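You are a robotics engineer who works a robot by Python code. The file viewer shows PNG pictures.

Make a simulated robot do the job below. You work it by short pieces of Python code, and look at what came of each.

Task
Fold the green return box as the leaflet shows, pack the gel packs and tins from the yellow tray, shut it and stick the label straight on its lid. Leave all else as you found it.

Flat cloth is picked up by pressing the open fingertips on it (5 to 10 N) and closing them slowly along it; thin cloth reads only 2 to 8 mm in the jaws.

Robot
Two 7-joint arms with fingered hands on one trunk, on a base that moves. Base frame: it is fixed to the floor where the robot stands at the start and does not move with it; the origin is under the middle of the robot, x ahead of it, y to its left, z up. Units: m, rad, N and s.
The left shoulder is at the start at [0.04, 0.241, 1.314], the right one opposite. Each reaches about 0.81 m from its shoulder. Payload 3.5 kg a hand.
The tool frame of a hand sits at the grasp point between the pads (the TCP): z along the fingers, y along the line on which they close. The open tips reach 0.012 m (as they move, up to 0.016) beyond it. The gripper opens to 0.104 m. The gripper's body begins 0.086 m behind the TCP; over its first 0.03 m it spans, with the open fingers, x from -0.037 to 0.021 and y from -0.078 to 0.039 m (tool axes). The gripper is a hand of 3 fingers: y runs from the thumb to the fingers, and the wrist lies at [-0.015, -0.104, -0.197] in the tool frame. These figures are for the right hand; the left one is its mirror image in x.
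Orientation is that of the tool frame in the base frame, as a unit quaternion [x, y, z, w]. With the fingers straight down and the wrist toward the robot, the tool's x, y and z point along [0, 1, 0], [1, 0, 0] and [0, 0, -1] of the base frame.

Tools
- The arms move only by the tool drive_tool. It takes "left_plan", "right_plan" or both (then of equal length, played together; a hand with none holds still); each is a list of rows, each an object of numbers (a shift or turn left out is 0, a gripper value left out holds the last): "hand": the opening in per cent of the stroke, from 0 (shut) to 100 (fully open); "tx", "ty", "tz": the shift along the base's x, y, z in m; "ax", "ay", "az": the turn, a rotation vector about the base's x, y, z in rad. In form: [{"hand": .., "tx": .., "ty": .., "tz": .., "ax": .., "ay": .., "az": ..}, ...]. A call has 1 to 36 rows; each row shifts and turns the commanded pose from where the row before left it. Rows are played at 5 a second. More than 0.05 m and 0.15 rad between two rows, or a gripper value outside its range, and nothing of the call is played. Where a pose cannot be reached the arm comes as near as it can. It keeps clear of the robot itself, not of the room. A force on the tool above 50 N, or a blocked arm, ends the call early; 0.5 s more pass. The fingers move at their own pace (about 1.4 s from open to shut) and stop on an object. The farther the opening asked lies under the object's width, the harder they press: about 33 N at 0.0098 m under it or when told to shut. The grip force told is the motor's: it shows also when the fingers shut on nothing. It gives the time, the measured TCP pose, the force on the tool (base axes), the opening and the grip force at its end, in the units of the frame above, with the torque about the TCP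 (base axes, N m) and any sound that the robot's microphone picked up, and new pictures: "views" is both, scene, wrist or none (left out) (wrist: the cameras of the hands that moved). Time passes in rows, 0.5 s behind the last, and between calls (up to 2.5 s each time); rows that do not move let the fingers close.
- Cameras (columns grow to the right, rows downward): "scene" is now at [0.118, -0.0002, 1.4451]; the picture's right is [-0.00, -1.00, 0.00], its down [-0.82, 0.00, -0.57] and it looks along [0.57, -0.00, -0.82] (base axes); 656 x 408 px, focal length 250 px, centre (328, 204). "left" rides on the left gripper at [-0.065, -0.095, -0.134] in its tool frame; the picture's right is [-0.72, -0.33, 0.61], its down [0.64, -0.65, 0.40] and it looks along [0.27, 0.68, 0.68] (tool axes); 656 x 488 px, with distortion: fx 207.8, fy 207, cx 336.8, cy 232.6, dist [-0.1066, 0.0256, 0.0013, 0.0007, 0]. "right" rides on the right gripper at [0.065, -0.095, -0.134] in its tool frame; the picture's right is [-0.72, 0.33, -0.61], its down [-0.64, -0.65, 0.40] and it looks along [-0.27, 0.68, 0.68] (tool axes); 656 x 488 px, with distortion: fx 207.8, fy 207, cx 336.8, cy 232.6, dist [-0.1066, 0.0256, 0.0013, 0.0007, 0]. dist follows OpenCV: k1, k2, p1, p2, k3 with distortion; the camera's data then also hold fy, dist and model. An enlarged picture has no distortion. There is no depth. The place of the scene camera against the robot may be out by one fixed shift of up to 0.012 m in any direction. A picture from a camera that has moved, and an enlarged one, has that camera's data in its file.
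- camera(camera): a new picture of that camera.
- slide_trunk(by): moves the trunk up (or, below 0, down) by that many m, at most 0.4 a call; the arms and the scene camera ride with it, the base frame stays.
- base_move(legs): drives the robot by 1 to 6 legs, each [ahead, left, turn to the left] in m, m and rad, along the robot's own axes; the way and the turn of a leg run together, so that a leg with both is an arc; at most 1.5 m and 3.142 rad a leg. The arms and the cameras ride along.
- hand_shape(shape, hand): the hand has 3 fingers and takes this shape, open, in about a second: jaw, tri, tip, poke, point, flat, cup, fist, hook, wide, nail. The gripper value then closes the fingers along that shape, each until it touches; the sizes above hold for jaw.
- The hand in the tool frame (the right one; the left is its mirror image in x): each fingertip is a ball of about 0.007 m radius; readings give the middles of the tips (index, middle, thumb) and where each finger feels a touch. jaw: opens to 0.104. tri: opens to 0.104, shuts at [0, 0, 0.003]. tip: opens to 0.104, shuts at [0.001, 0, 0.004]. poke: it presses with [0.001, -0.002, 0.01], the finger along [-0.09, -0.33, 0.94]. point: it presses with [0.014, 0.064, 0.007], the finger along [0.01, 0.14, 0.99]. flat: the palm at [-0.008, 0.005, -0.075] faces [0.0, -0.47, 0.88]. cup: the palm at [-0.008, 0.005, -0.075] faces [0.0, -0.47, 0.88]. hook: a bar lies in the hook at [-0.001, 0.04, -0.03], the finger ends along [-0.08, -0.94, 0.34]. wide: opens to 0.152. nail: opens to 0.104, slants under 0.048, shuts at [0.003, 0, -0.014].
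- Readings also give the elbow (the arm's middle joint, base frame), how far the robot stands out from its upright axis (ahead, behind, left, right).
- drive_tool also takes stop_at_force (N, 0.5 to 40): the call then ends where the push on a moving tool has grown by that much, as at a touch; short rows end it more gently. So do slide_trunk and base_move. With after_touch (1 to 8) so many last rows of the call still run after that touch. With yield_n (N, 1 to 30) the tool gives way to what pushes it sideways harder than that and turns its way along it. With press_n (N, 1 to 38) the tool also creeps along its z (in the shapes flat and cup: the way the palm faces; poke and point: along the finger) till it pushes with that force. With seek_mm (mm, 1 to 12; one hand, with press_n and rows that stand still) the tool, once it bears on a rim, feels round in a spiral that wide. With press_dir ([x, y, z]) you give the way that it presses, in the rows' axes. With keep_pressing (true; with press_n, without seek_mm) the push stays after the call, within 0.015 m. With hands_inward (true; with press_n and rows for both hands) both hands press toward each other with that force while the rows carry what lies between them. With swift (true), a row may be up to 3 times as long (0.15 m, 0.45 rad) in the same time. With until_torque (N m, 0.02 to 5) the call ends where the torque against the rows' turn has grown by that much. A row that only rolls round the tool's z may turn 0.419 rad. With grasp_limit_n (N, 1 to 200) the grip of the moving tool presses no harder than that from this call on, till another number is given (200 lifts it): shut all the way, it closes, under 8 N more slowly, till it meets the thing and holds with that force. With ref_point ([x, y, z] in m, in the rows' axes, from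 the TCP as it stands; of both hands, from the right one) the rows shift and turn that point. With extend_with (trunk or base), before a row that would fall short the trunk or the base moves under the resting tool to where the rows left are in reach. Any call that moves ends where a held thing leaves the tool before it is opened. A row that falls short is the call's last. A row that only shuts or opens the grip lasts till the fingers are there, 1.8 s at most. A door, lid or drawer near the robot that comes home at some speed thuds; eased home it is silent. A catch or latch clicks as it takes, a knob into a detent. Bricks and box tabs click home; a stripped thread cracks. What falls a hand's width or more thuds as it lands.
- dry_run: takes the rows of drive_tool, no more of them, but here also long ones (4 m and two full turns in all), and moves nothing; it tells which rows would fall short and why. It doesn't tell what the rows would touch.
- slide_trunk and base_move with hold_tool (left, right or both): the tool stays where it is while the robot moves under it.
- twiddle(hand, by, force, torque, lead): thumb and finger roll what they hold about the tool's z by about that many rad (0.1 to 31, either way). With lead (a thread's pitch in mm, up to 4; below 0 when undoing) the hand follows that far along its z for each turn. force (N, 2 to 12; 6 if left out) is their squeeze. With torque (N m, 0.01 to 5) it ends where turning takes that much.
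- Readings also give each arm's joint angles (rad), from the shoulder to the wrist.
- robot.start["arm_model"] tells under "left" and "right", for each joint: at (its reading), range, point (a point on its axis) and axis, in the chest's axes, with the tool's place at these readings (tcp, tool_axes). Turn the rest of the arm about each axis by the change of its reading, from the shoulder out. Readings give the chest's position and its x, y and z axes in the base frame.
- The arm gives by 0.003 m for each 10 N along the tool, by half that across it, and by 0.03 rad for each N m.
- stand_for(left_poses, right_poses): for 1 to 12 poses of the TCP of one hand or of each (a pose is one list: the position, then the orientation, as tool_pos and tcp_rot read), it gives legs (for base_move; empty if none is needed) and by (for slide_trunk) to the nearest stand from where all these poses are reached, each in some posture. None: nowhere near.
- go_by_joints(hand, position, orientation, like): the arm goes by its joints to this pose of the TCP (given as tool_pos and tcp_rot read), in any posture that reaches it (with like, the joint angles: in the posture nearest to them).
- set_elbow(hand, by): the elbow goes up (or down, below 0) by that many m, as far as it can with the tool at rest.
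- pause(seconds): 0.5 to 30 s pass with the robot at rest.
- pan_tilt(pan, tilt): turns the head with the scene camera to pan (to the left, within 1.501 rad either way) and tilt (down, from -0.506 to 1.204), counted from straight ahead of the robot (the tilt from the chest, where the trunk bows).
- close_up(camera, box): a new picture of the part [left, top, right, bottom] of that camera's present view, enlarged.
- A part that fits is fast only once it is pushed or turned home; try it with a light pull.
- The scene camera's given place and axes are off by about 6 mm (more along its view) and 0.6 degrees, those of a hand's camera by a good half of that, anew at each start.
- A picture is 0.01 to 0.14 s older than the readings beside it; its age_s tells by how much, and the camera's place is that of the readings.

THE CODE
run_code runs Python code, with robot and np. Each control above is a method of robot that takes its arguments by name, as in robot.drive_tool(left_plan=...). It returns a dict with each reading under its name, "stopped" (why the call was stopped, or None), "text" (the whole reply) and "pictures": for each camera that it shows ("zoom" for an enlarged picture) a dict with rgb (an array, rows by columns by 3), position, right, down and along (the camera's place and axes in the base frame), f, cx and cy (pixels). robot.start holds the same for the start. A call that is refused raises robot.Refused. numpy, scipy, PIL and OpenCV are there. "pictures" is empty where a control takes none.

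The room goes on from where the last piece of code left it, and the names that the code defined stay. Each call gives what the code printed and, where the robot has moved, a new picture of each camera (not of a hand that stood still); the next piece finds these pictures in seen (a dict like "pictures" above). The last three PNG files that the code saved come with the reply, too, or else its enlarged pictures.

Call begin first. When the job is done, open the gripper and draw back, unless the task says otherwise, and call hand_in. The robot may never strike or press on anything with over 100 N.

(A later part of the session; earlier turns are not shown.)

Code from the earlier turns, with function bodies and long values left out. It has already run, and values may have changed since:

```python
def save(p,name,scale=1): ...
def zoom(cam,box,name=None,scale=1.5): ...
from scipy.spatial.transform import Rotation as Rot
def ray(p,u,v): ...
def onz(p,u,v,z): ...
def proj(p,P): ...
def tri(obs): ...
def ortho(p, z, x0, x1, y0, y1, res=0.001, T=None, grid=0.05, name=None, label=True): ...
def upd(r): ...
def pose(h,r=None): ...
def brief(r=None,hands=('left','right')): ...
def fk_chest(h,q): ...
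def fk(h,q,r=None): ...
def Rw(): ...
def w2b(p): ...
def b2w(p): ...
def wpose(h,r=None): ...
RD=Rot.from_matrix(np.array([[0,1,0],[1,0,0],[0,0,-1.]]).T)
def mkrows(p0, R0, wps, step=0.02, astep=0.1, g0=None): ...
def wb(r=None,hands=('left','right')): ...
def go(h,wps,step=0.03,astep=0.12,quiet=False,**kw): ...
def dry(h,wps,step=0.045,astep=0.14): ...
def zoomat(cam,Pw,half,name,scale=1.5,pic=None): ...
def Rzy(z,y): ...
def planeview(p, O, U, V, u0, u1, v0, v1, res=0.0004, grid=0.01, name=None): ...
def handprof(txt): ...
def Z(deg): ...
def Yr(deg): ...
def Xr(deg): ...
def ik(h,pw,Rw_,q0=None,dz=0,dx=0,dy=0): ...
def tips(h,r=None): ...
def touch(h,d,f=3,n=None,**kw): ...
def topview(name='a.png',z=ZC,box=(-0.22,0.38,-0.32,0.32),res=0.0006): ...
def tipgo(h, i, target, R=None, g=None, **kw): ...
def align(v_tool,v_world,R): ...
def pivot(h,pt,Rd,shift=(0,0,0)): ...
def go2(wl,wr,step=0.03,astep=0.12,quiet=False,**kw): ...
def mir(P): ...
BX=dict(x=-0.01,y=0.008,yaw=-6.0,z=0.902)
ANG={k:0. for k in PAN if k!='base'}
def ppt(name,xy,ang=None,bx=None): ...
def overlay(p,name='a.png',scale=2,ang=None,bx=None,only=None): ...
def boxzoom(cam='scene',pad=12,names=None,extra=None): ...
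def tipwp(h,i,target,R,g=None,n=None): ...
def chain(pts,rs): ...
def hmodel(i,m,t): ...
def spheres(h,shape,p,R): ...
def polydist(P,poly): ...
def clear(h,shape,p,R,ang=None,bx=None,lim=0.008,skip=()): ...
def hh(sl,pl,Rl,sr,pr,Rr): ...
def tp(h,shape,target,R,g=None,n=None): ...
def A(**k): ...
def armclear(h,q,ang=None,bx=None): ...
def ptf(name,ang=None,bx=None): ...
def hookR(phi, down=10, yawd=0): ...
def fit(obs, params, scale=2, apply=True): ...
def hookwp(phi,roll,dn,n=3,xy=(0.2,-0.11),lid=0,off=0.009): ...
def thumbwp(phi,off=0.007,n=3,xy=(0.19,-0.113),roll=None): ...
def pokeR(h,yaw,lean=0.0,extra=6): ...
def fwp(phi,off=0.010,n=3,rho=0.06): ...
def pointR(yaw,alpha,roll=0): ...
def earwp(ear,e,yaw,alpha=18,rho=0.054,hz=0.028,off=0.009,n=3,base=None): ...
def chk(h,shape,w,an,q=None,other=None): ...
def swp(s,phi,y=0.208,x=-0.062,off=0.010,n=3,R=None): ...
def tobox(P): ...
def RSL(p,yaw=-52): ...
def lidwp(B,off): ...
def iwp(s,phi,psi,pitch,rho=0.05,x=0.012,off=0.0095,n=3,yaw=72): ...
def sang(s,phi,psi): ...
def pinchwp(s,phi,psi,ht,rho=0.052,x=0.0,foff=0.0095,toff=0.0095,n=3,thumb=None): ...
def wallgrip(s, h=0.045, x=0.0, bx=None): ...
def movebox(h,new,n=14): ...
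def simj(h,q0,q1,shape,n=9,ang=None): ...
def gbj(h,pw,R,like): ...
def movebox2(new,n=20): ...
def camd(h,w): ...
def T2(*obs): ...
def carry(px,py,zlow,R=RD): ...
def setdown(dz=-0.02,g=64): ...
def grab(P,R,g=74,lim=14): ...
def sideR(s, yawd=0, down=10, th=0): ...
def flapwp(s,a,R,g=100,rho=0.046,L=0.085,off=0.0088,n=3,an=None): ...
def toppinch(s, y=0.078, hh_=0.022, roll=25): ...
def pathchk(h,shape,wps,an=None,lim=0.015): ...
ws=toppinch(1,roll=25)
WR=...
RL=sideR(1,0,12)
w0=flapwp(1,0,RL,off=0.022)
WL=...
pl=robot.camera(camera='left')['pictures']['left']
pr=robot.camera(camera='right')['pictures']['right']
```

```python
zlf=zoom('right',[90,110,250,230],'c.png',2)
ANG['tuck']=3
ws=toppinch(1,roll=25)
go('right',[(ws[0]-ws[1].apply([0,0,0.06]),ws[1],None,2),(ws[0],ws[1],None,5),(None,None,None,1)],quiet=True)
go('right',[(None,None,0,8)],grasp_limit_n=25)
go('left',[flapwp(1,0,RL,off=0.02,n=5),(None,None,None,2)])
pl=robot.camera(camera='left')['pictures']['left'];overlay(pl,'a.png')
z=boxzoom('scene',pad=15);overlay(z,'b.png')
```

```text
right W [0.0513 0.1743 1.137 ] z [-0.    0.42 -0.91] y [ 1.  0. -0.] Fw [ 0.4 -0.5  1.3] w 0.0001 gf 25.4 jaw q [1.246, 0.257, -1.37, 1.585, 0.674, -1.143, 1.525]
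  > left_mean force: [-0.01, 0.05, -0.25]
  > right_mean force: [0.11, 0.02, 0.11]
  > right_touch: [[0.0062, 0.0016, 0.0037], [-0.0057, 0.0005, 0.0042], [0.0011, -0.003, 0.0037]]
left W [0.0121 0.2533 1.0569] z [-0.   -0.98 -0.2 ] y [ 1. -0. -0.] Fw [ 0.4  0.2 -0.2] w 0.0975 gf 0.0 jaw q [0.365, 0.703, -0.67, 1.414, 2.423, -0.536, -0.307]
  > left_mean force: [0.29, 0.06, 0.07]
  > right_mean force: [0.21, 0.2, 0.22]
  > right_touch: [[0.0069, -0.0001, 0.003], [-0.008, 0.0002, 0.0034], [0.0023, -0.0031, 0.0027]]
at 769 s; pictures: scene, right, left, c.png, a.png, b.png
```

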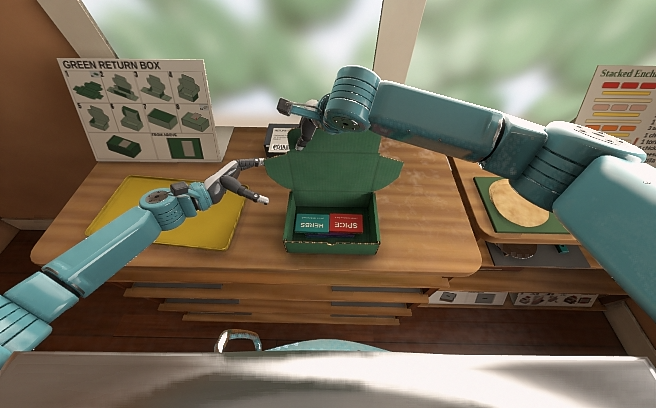

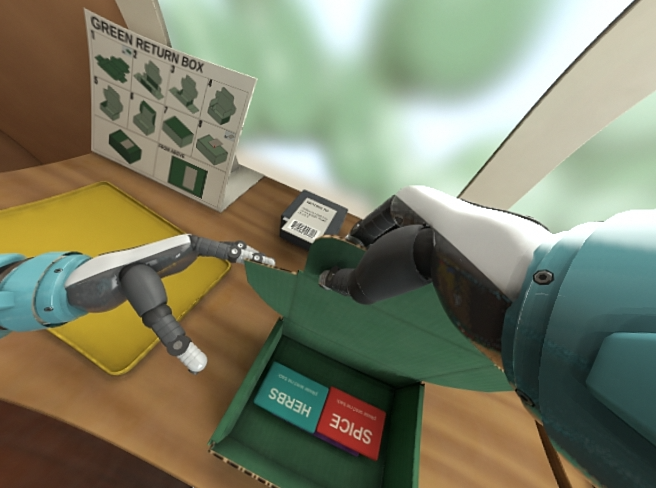

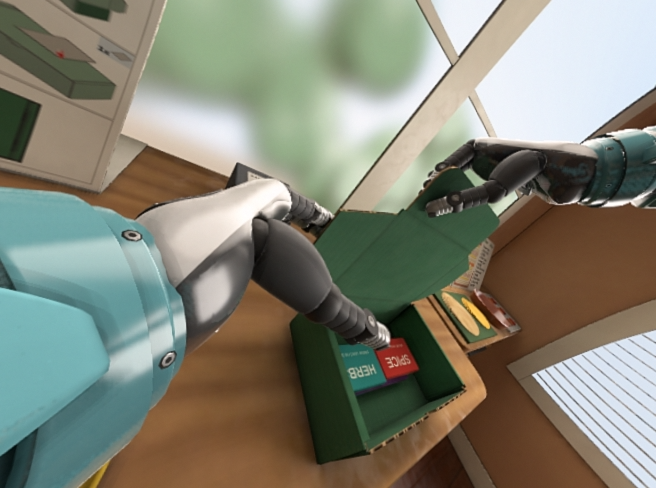

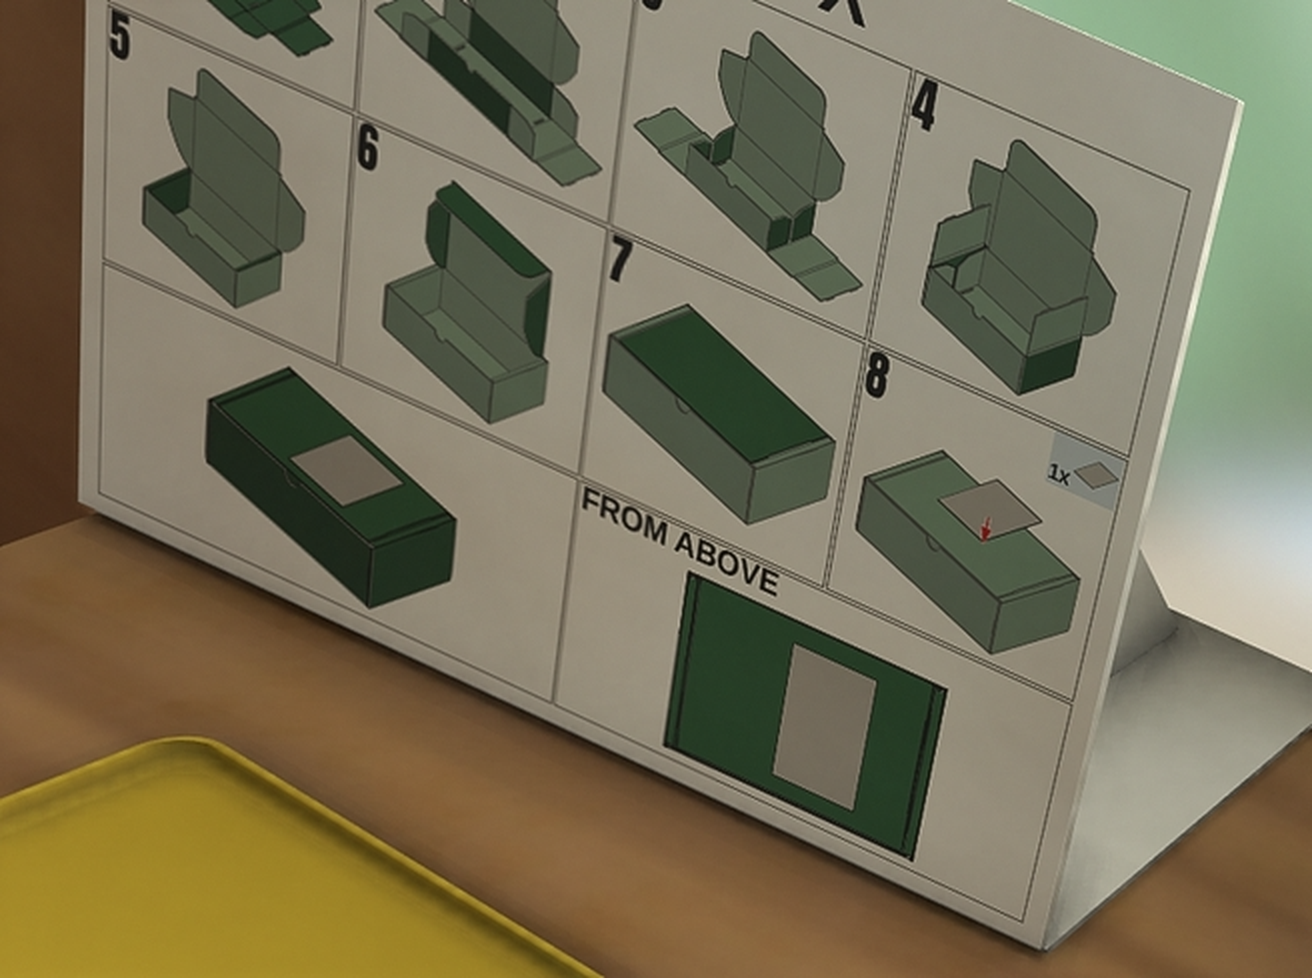

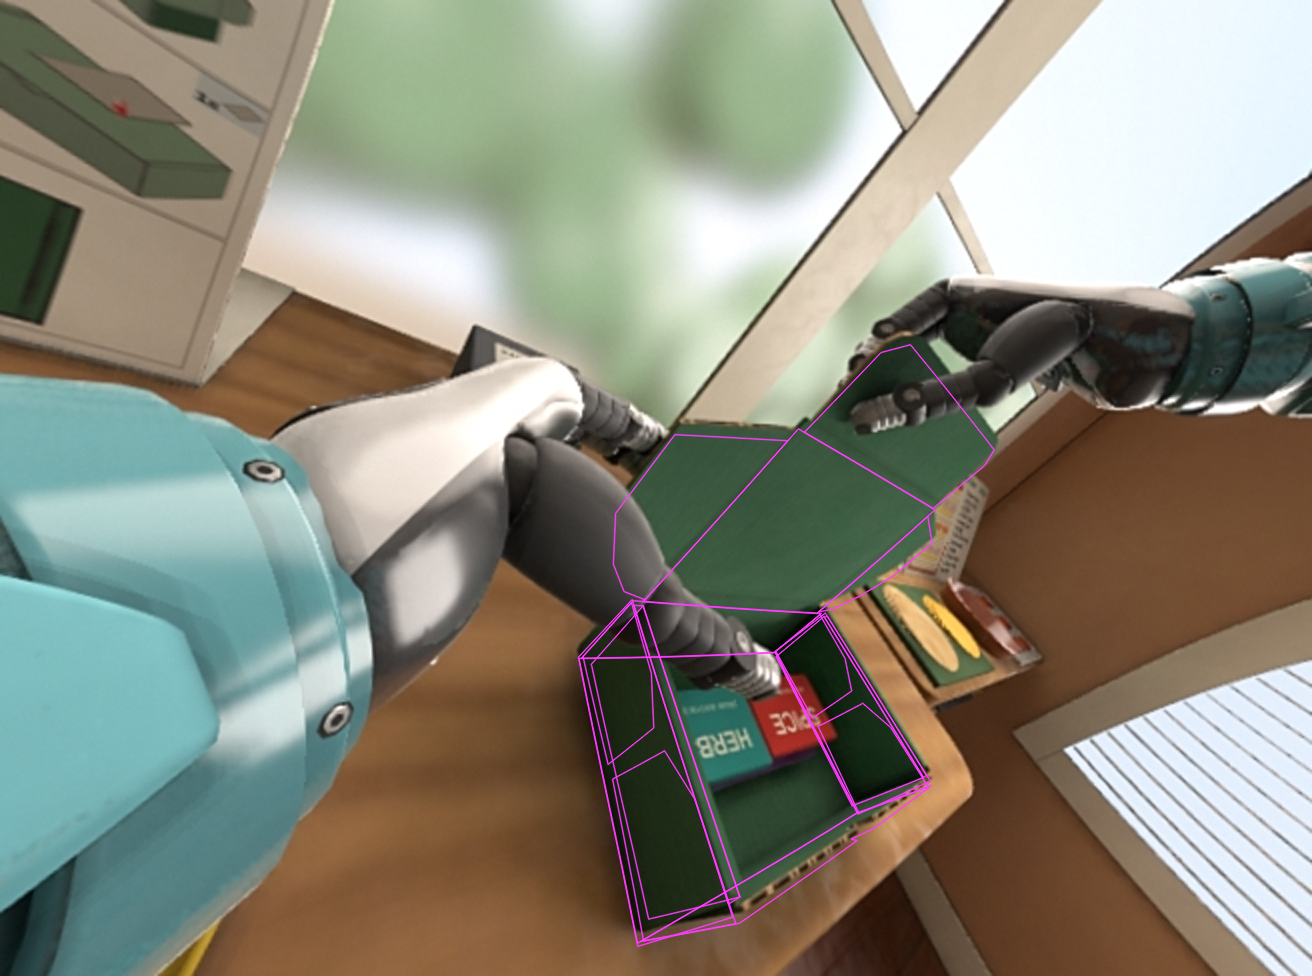

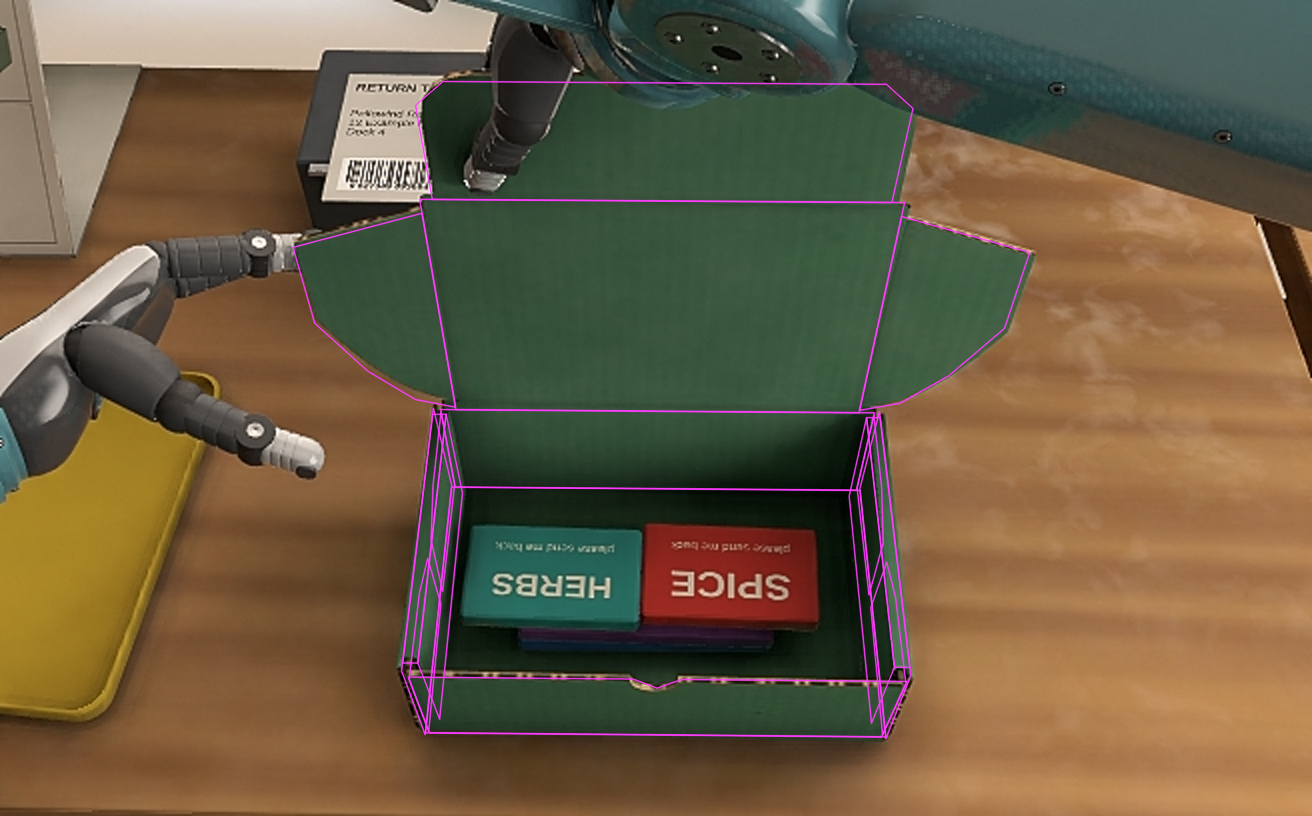

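```python
ANG['tuck']=0
go('right',[(None,None,None,6)],press_n=3,keep_pressing=True,press_dir=[0,0,-1])
go('left',[flapwp(1,a,RL,rho=0.047,n=3) for a in (0,12,25,38,50)]+[(None,None,None,3)])
ANG['dL']=50
pr=robot.camera(camera='right')['pictures']['right'];overlay(pr,'a.png')
z=boxzoom('scene',pad=15);overlay(z,'b.png')
```

```text
right W [0.0509 0.1747 1.1369] z [-0.    0.43 -0.91] y [1. 0. 0.] Fw [-0.1 -0.4  3.4] w 0.0001 gf 25.2 jaw q [1.244, 0.257, -1.368, 1.583, 0.672, -1.14, 1.524]
  > left_mean force: [-0.04, 0.15, -0.06]
  > right_mean force: [0.08, -0.1, 2.93]
  > right_touch: [[0.0049, 0.0007, 0.0029], [-0.0102, 0.0012, 0.0039], [0.0002, -0.0026, 0.002]]
left W [-0.0384  0.2435  1.0612] z [ 0.   -0.98 -0.21] y [ 1.  0. -0.] Fw [2.6 1.5 0.5] w 0.0945 gf 0.0 jaw q [0.192, 0.791, -0.628, 1.656, 2.405, -0.408, -0.298]
  > left_mean force: [2.28, 2.42, 0.86]
  > left_touch: [[-0.0069, 0.0445, 0.0091], -, -]
  > right_mean force: [-1.92, -1.56, 2.68]
  > right_touch: [[0.0056, 0.0015, 0.0031], [-0.0097, 0.0009, 0.0031], [-0.0011, -0.0022, 0.003]]
at 779 s; pictures: scene, left, a.png, b.png
```

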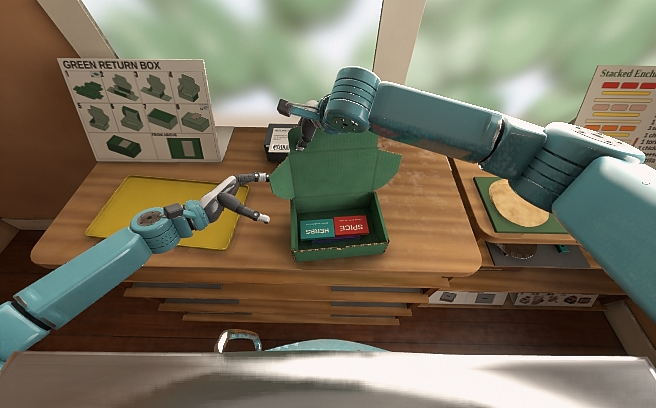

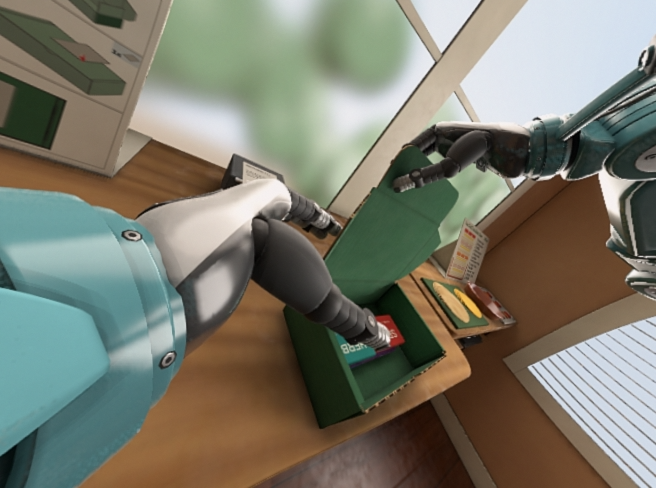

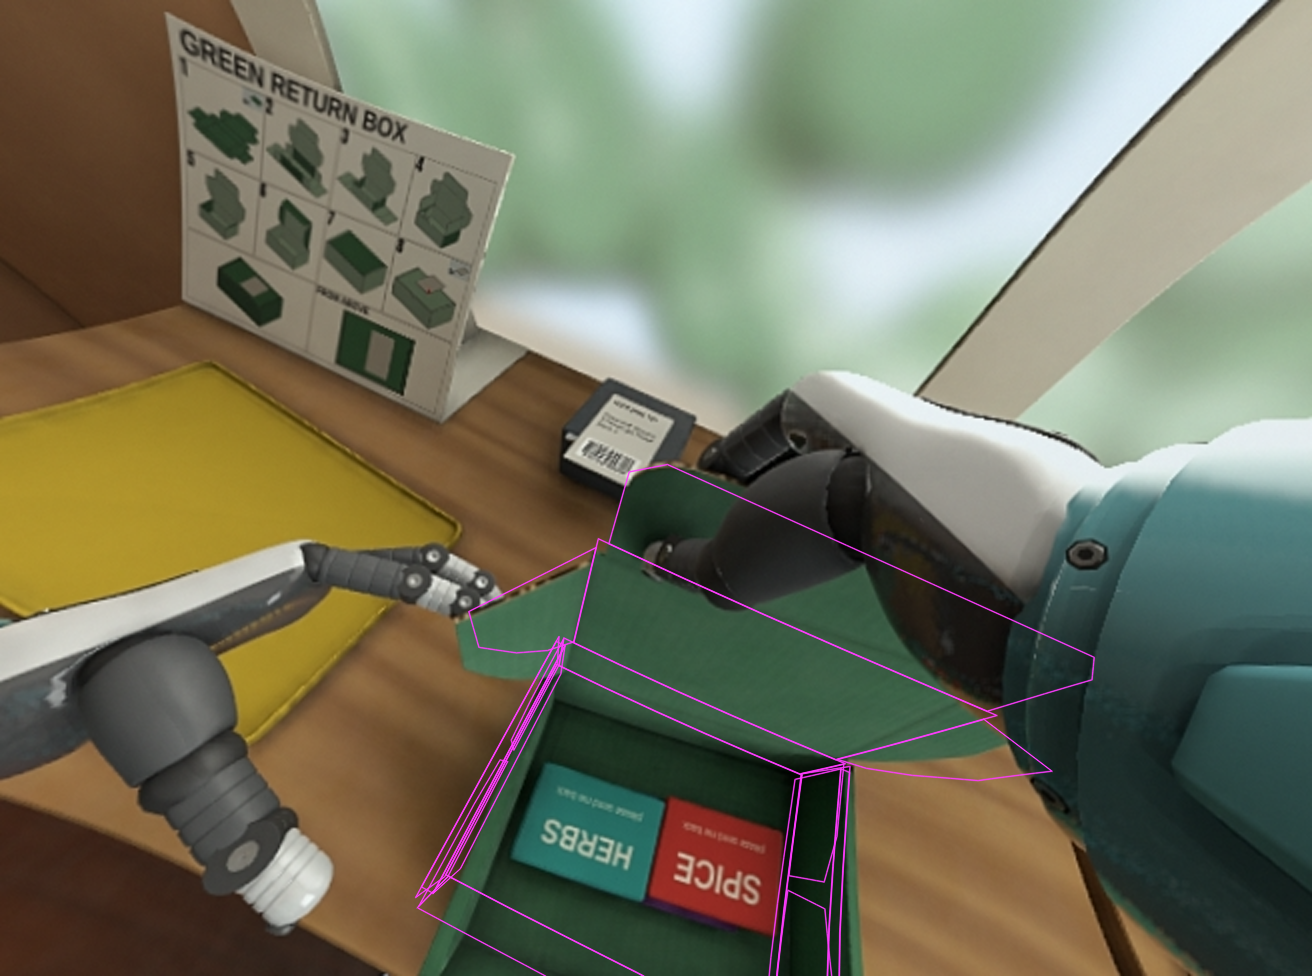

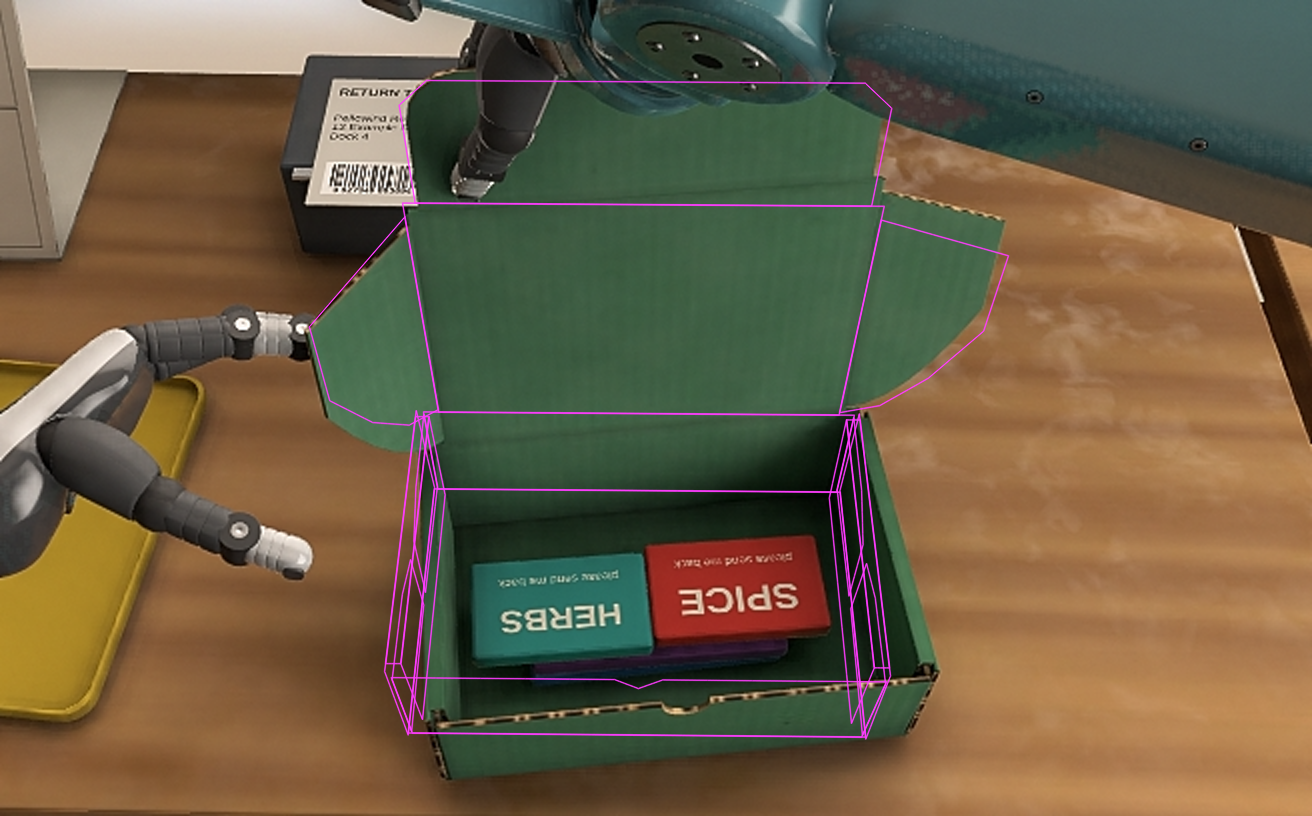

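```python
fit([(z,'base',(-0.074,-0.115),(908,733)),(z,'base',(-0.074,0.115),(447,779)),(z,'F',(-0.1455,0.113),(434,724)),(z,'F',(-0.1455,-0.113),(933,678)),(z,'dR',(0.258,-0.166),(1004,221)),(z,'lid',(0.287,-0.105),(882,178)),(z,'dL',(0.258,0.166),(311,327)),(z,'dL',(0.208,0.166),(327,412)),(z,'B',(0.143,-0.113),(863,411))],['x','y','yaw','F','B','lid','dL'])
overlay(z,'b.png');overlay(pr,'a.png')
M,t=ptf('dL');print(((tips('left')-t)@M).round(4))
M,t=ptf('tuck');print(((tips('right')-t)@M).round(4))
zz=zoomat('right',ppt('B',[0.143,0.11]),45,'c.png',2)
```

```text
{'x': -0.0416, 'y': 0.0854, 'yaw': 6.2081, 'F': 87.5562, 'B': 86.1379, 'lid': -5.7177, 'dL': 40.6025} res px [-1.  2.  1. -1.  2. -0. -1.  0. -0.  1.  0. -1. -2.  0.  2.  0. -1.  0.]
[[ 0.2336  0.1531 -0.0074]
 [ 0.2203  0.1475 -0.0188]
 [ 0.2125  0.2331  0.0626]]
[[ 0.3115  0.0853 -0.0002]
 [ 0.3026  0.0716  0.001 ]
 [ 0.3071  0.0801  0.0111]]
at 781 s; pictures: b.png, a.png, c.png
```

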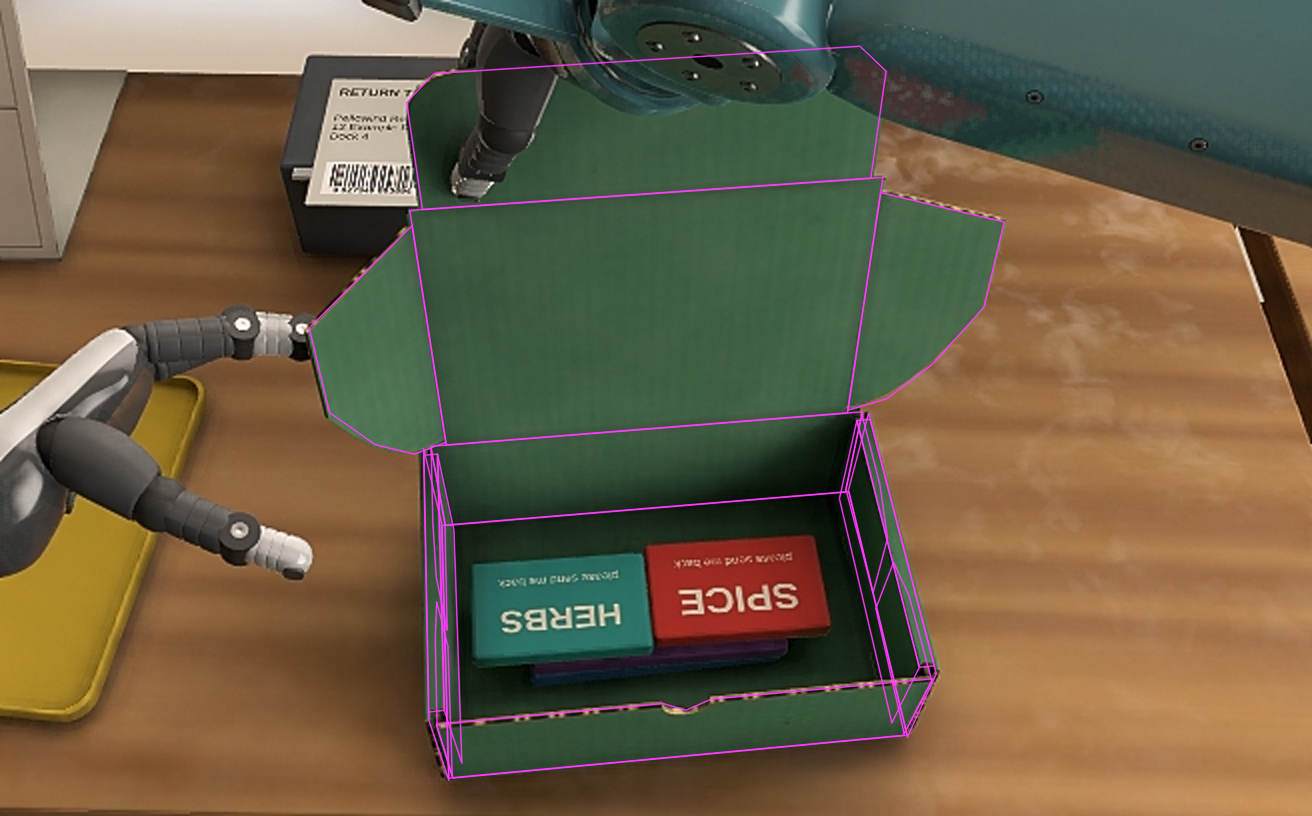

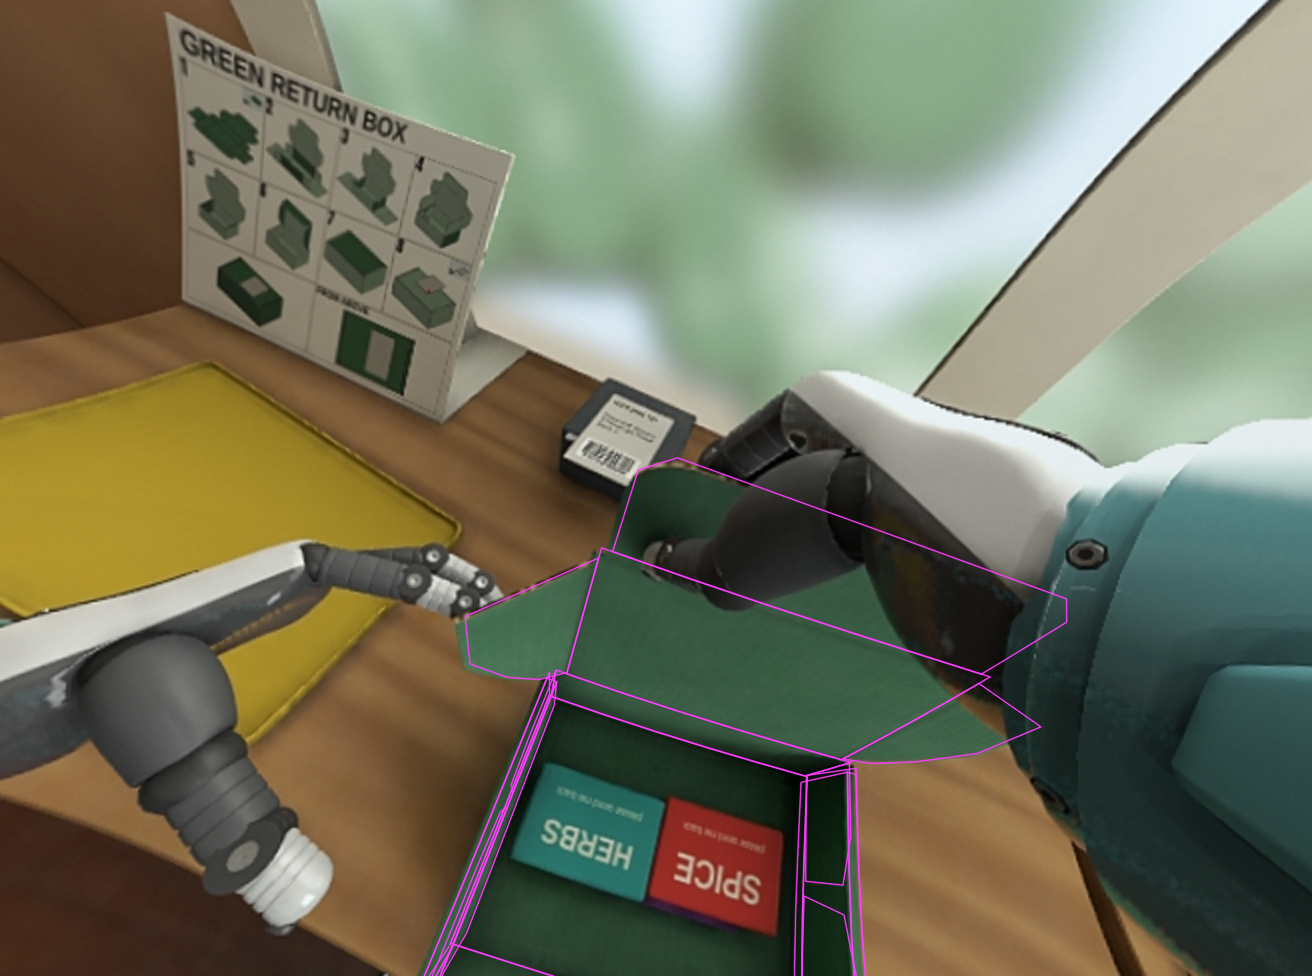

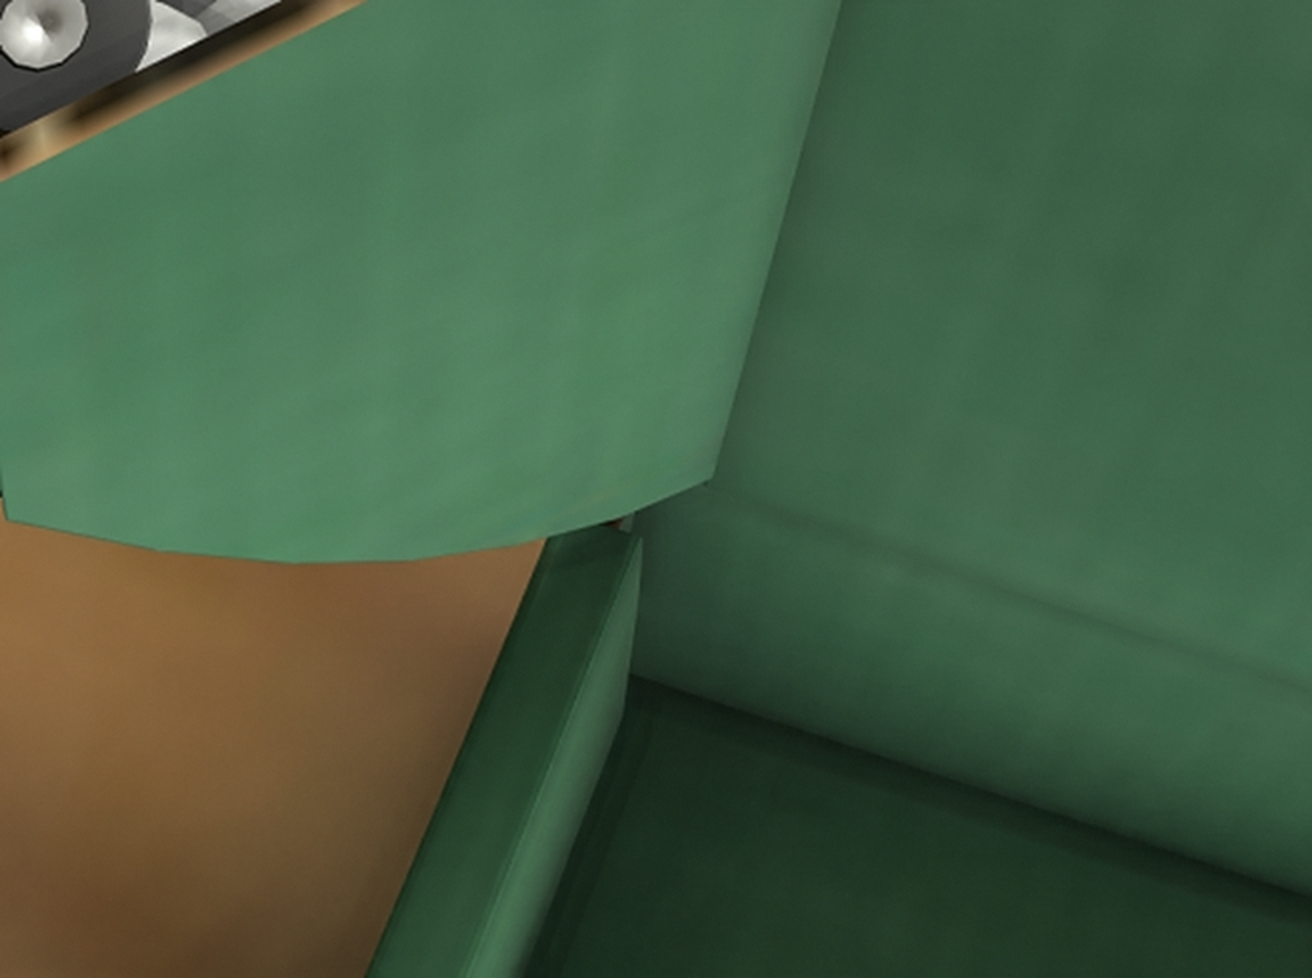

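```python
go('left',[flapwp(1,a,RL,rho=0.048,n=3,off=0.0075) for a in (50,62,74,84,92)]+[(None,None,None,3)])
ANG['dL']=90
pr=robot.camera(camera='right')['pictures']['right'];overlay(pr,'a.png')
z=boxzoom('scene',pad=15);overlay(z,'b.png')
zz=zoomat('right',ppt('B',[0.16,0.11]),60,'c.png',2)
```

```text
left W [-0.07    0.2043  1.0658] z [ 0.   -0.98 -0.21] y [ 1.  0. -0.] Fw [-0.1  1.3 -0.7] w 0.0945 gf 0.1 jaw q [0.152, 0.801, -0.707, 1.81, 2.335, -0.25, -0.253]
  > left_mean force: [-0.84, 1.04, 0.01]
  > left_touch: [[-0.0089, 0.0551, 0.0106], -, -]
  > right_mean force: [1.41, -1.95, 2.39]
  > right_touch: [[0.0072, 0.0003, 0.0035], [-0.0107, 0.0019, 0.0029], [0.0009, -0.0021, 0.0026]]
at 791 s; pictures: scene, left, a.png, b.png, c.png
```

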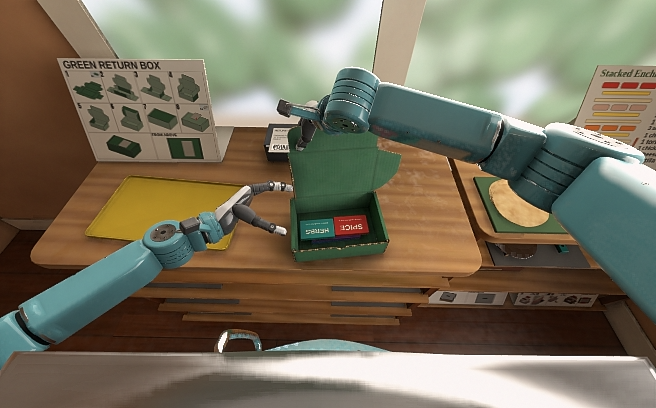

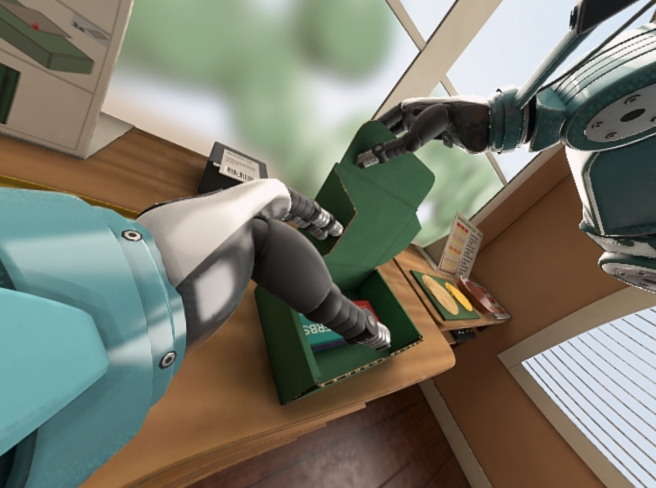

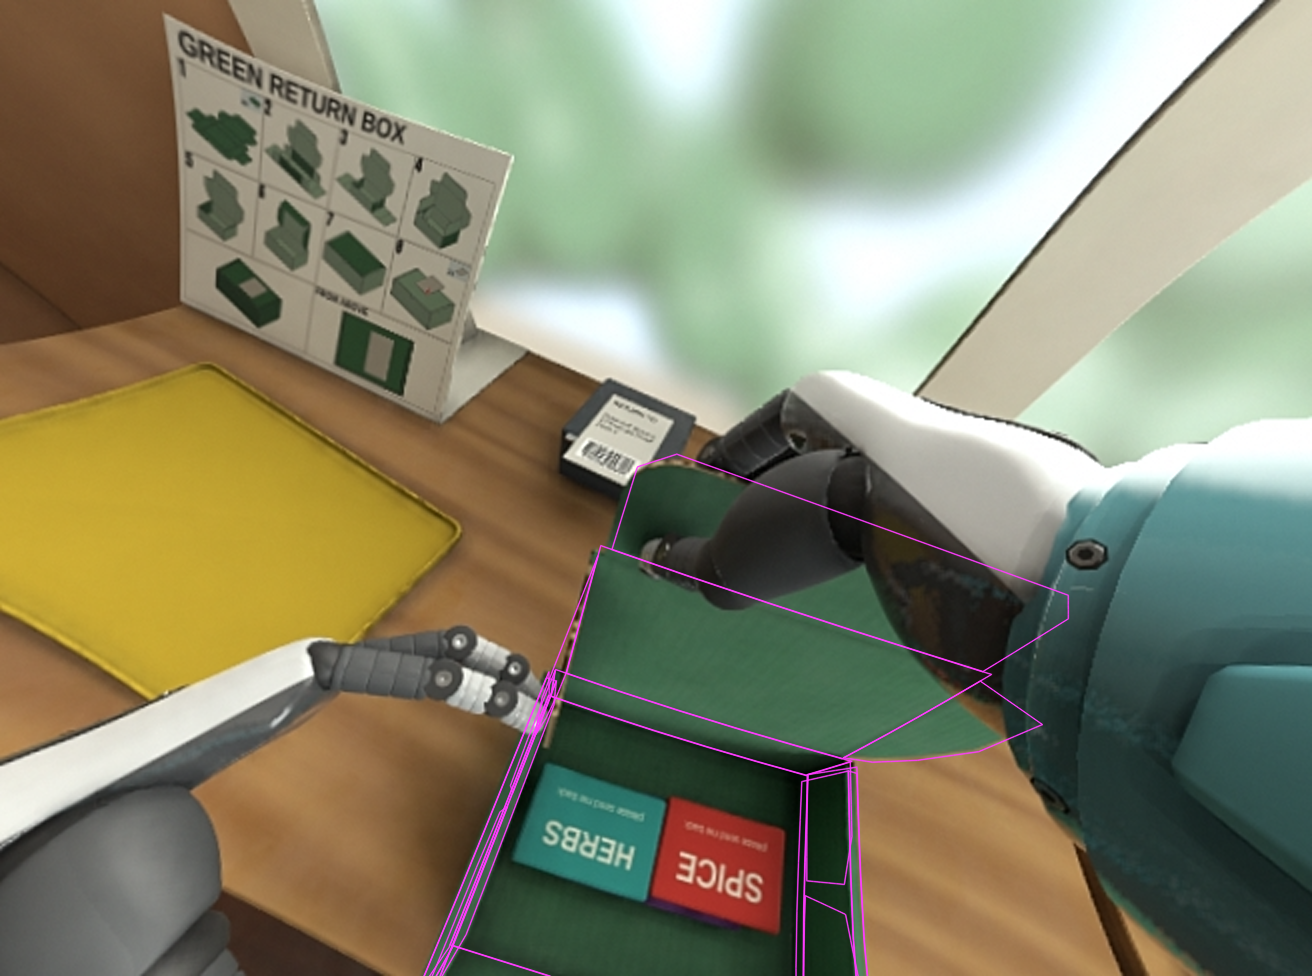

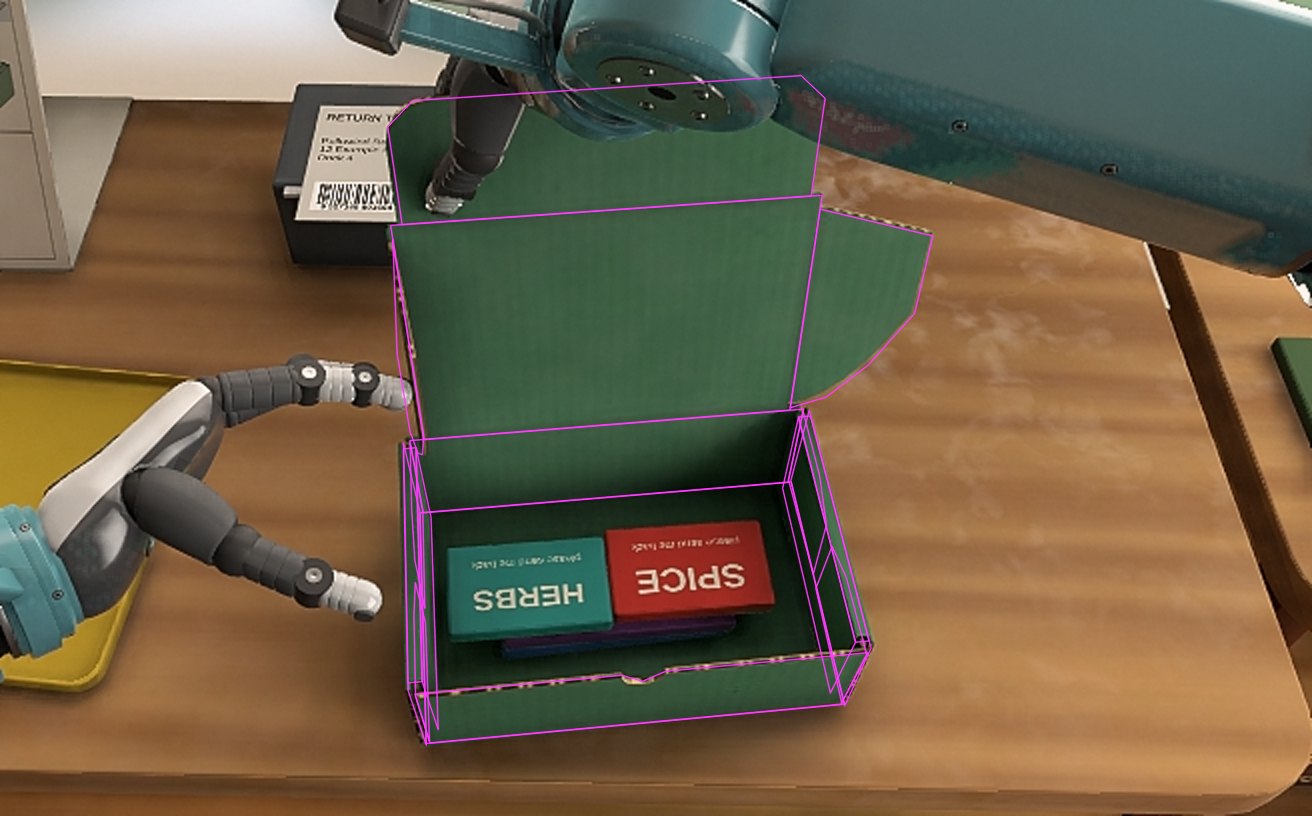

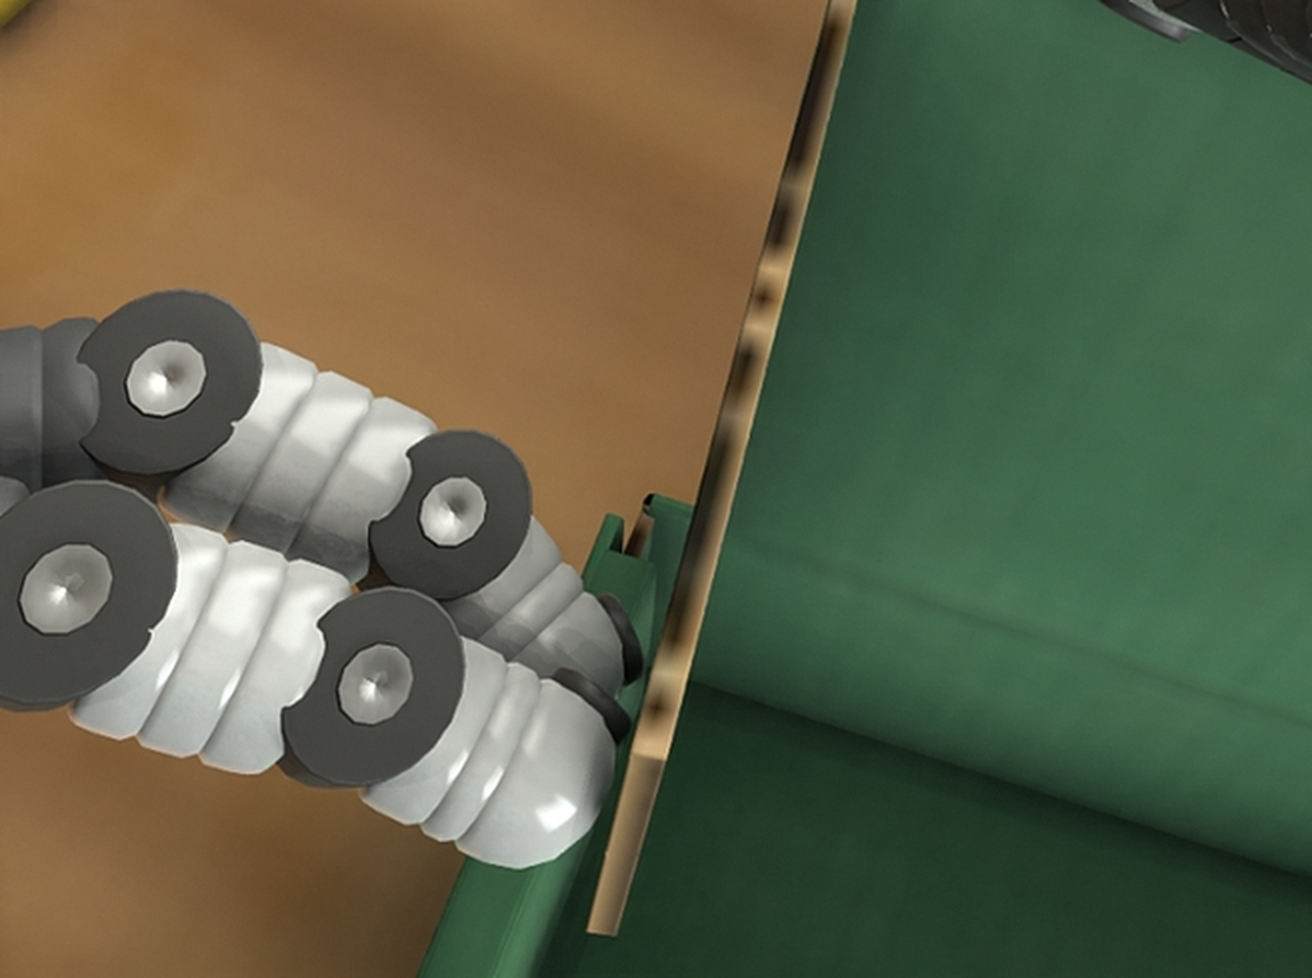

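```python
go('left',[flapwp(1,a,RL,rho=0.048,n=2,off=o) for a,o in ((80,0.009),(65,0.012),(50,0.02))],quiet=True)
p,R=wpose('left');go('left',[(p+[0,0.05,0],R,None,3),(None,None,None,2)])
ANG['dL']=60
pr=robot.camera(camera='right')['pictures']['right'];overlay(pr,'a.png')
z=boxzoom('scene',pad=15);overlay(z,'b.png')
```

```text
left W [-0.0471  0.2937  1.0627] z [-0.   -0.98 -0.21] y [ 1. -0. -0.] Fw [-0.1  0.   0.3] w 0.0958 gf 0.1 jaw q [0.101, 0.833, -0.483, 1.609, 2.447, -0.557, -0.337]
  > left_mean force: [-0.21, 0.21, -0.03]
  > right_mean force: [0.5, -1.47, 3.07]
  > right_touch: [[0.007, 0.0024, 0.0031], [-0.0104, 0.0007, 0.0035], [0.0011, -0.0026, 0.0028]]
at 798 s; pictures: scene, left, a.png, b.png
```

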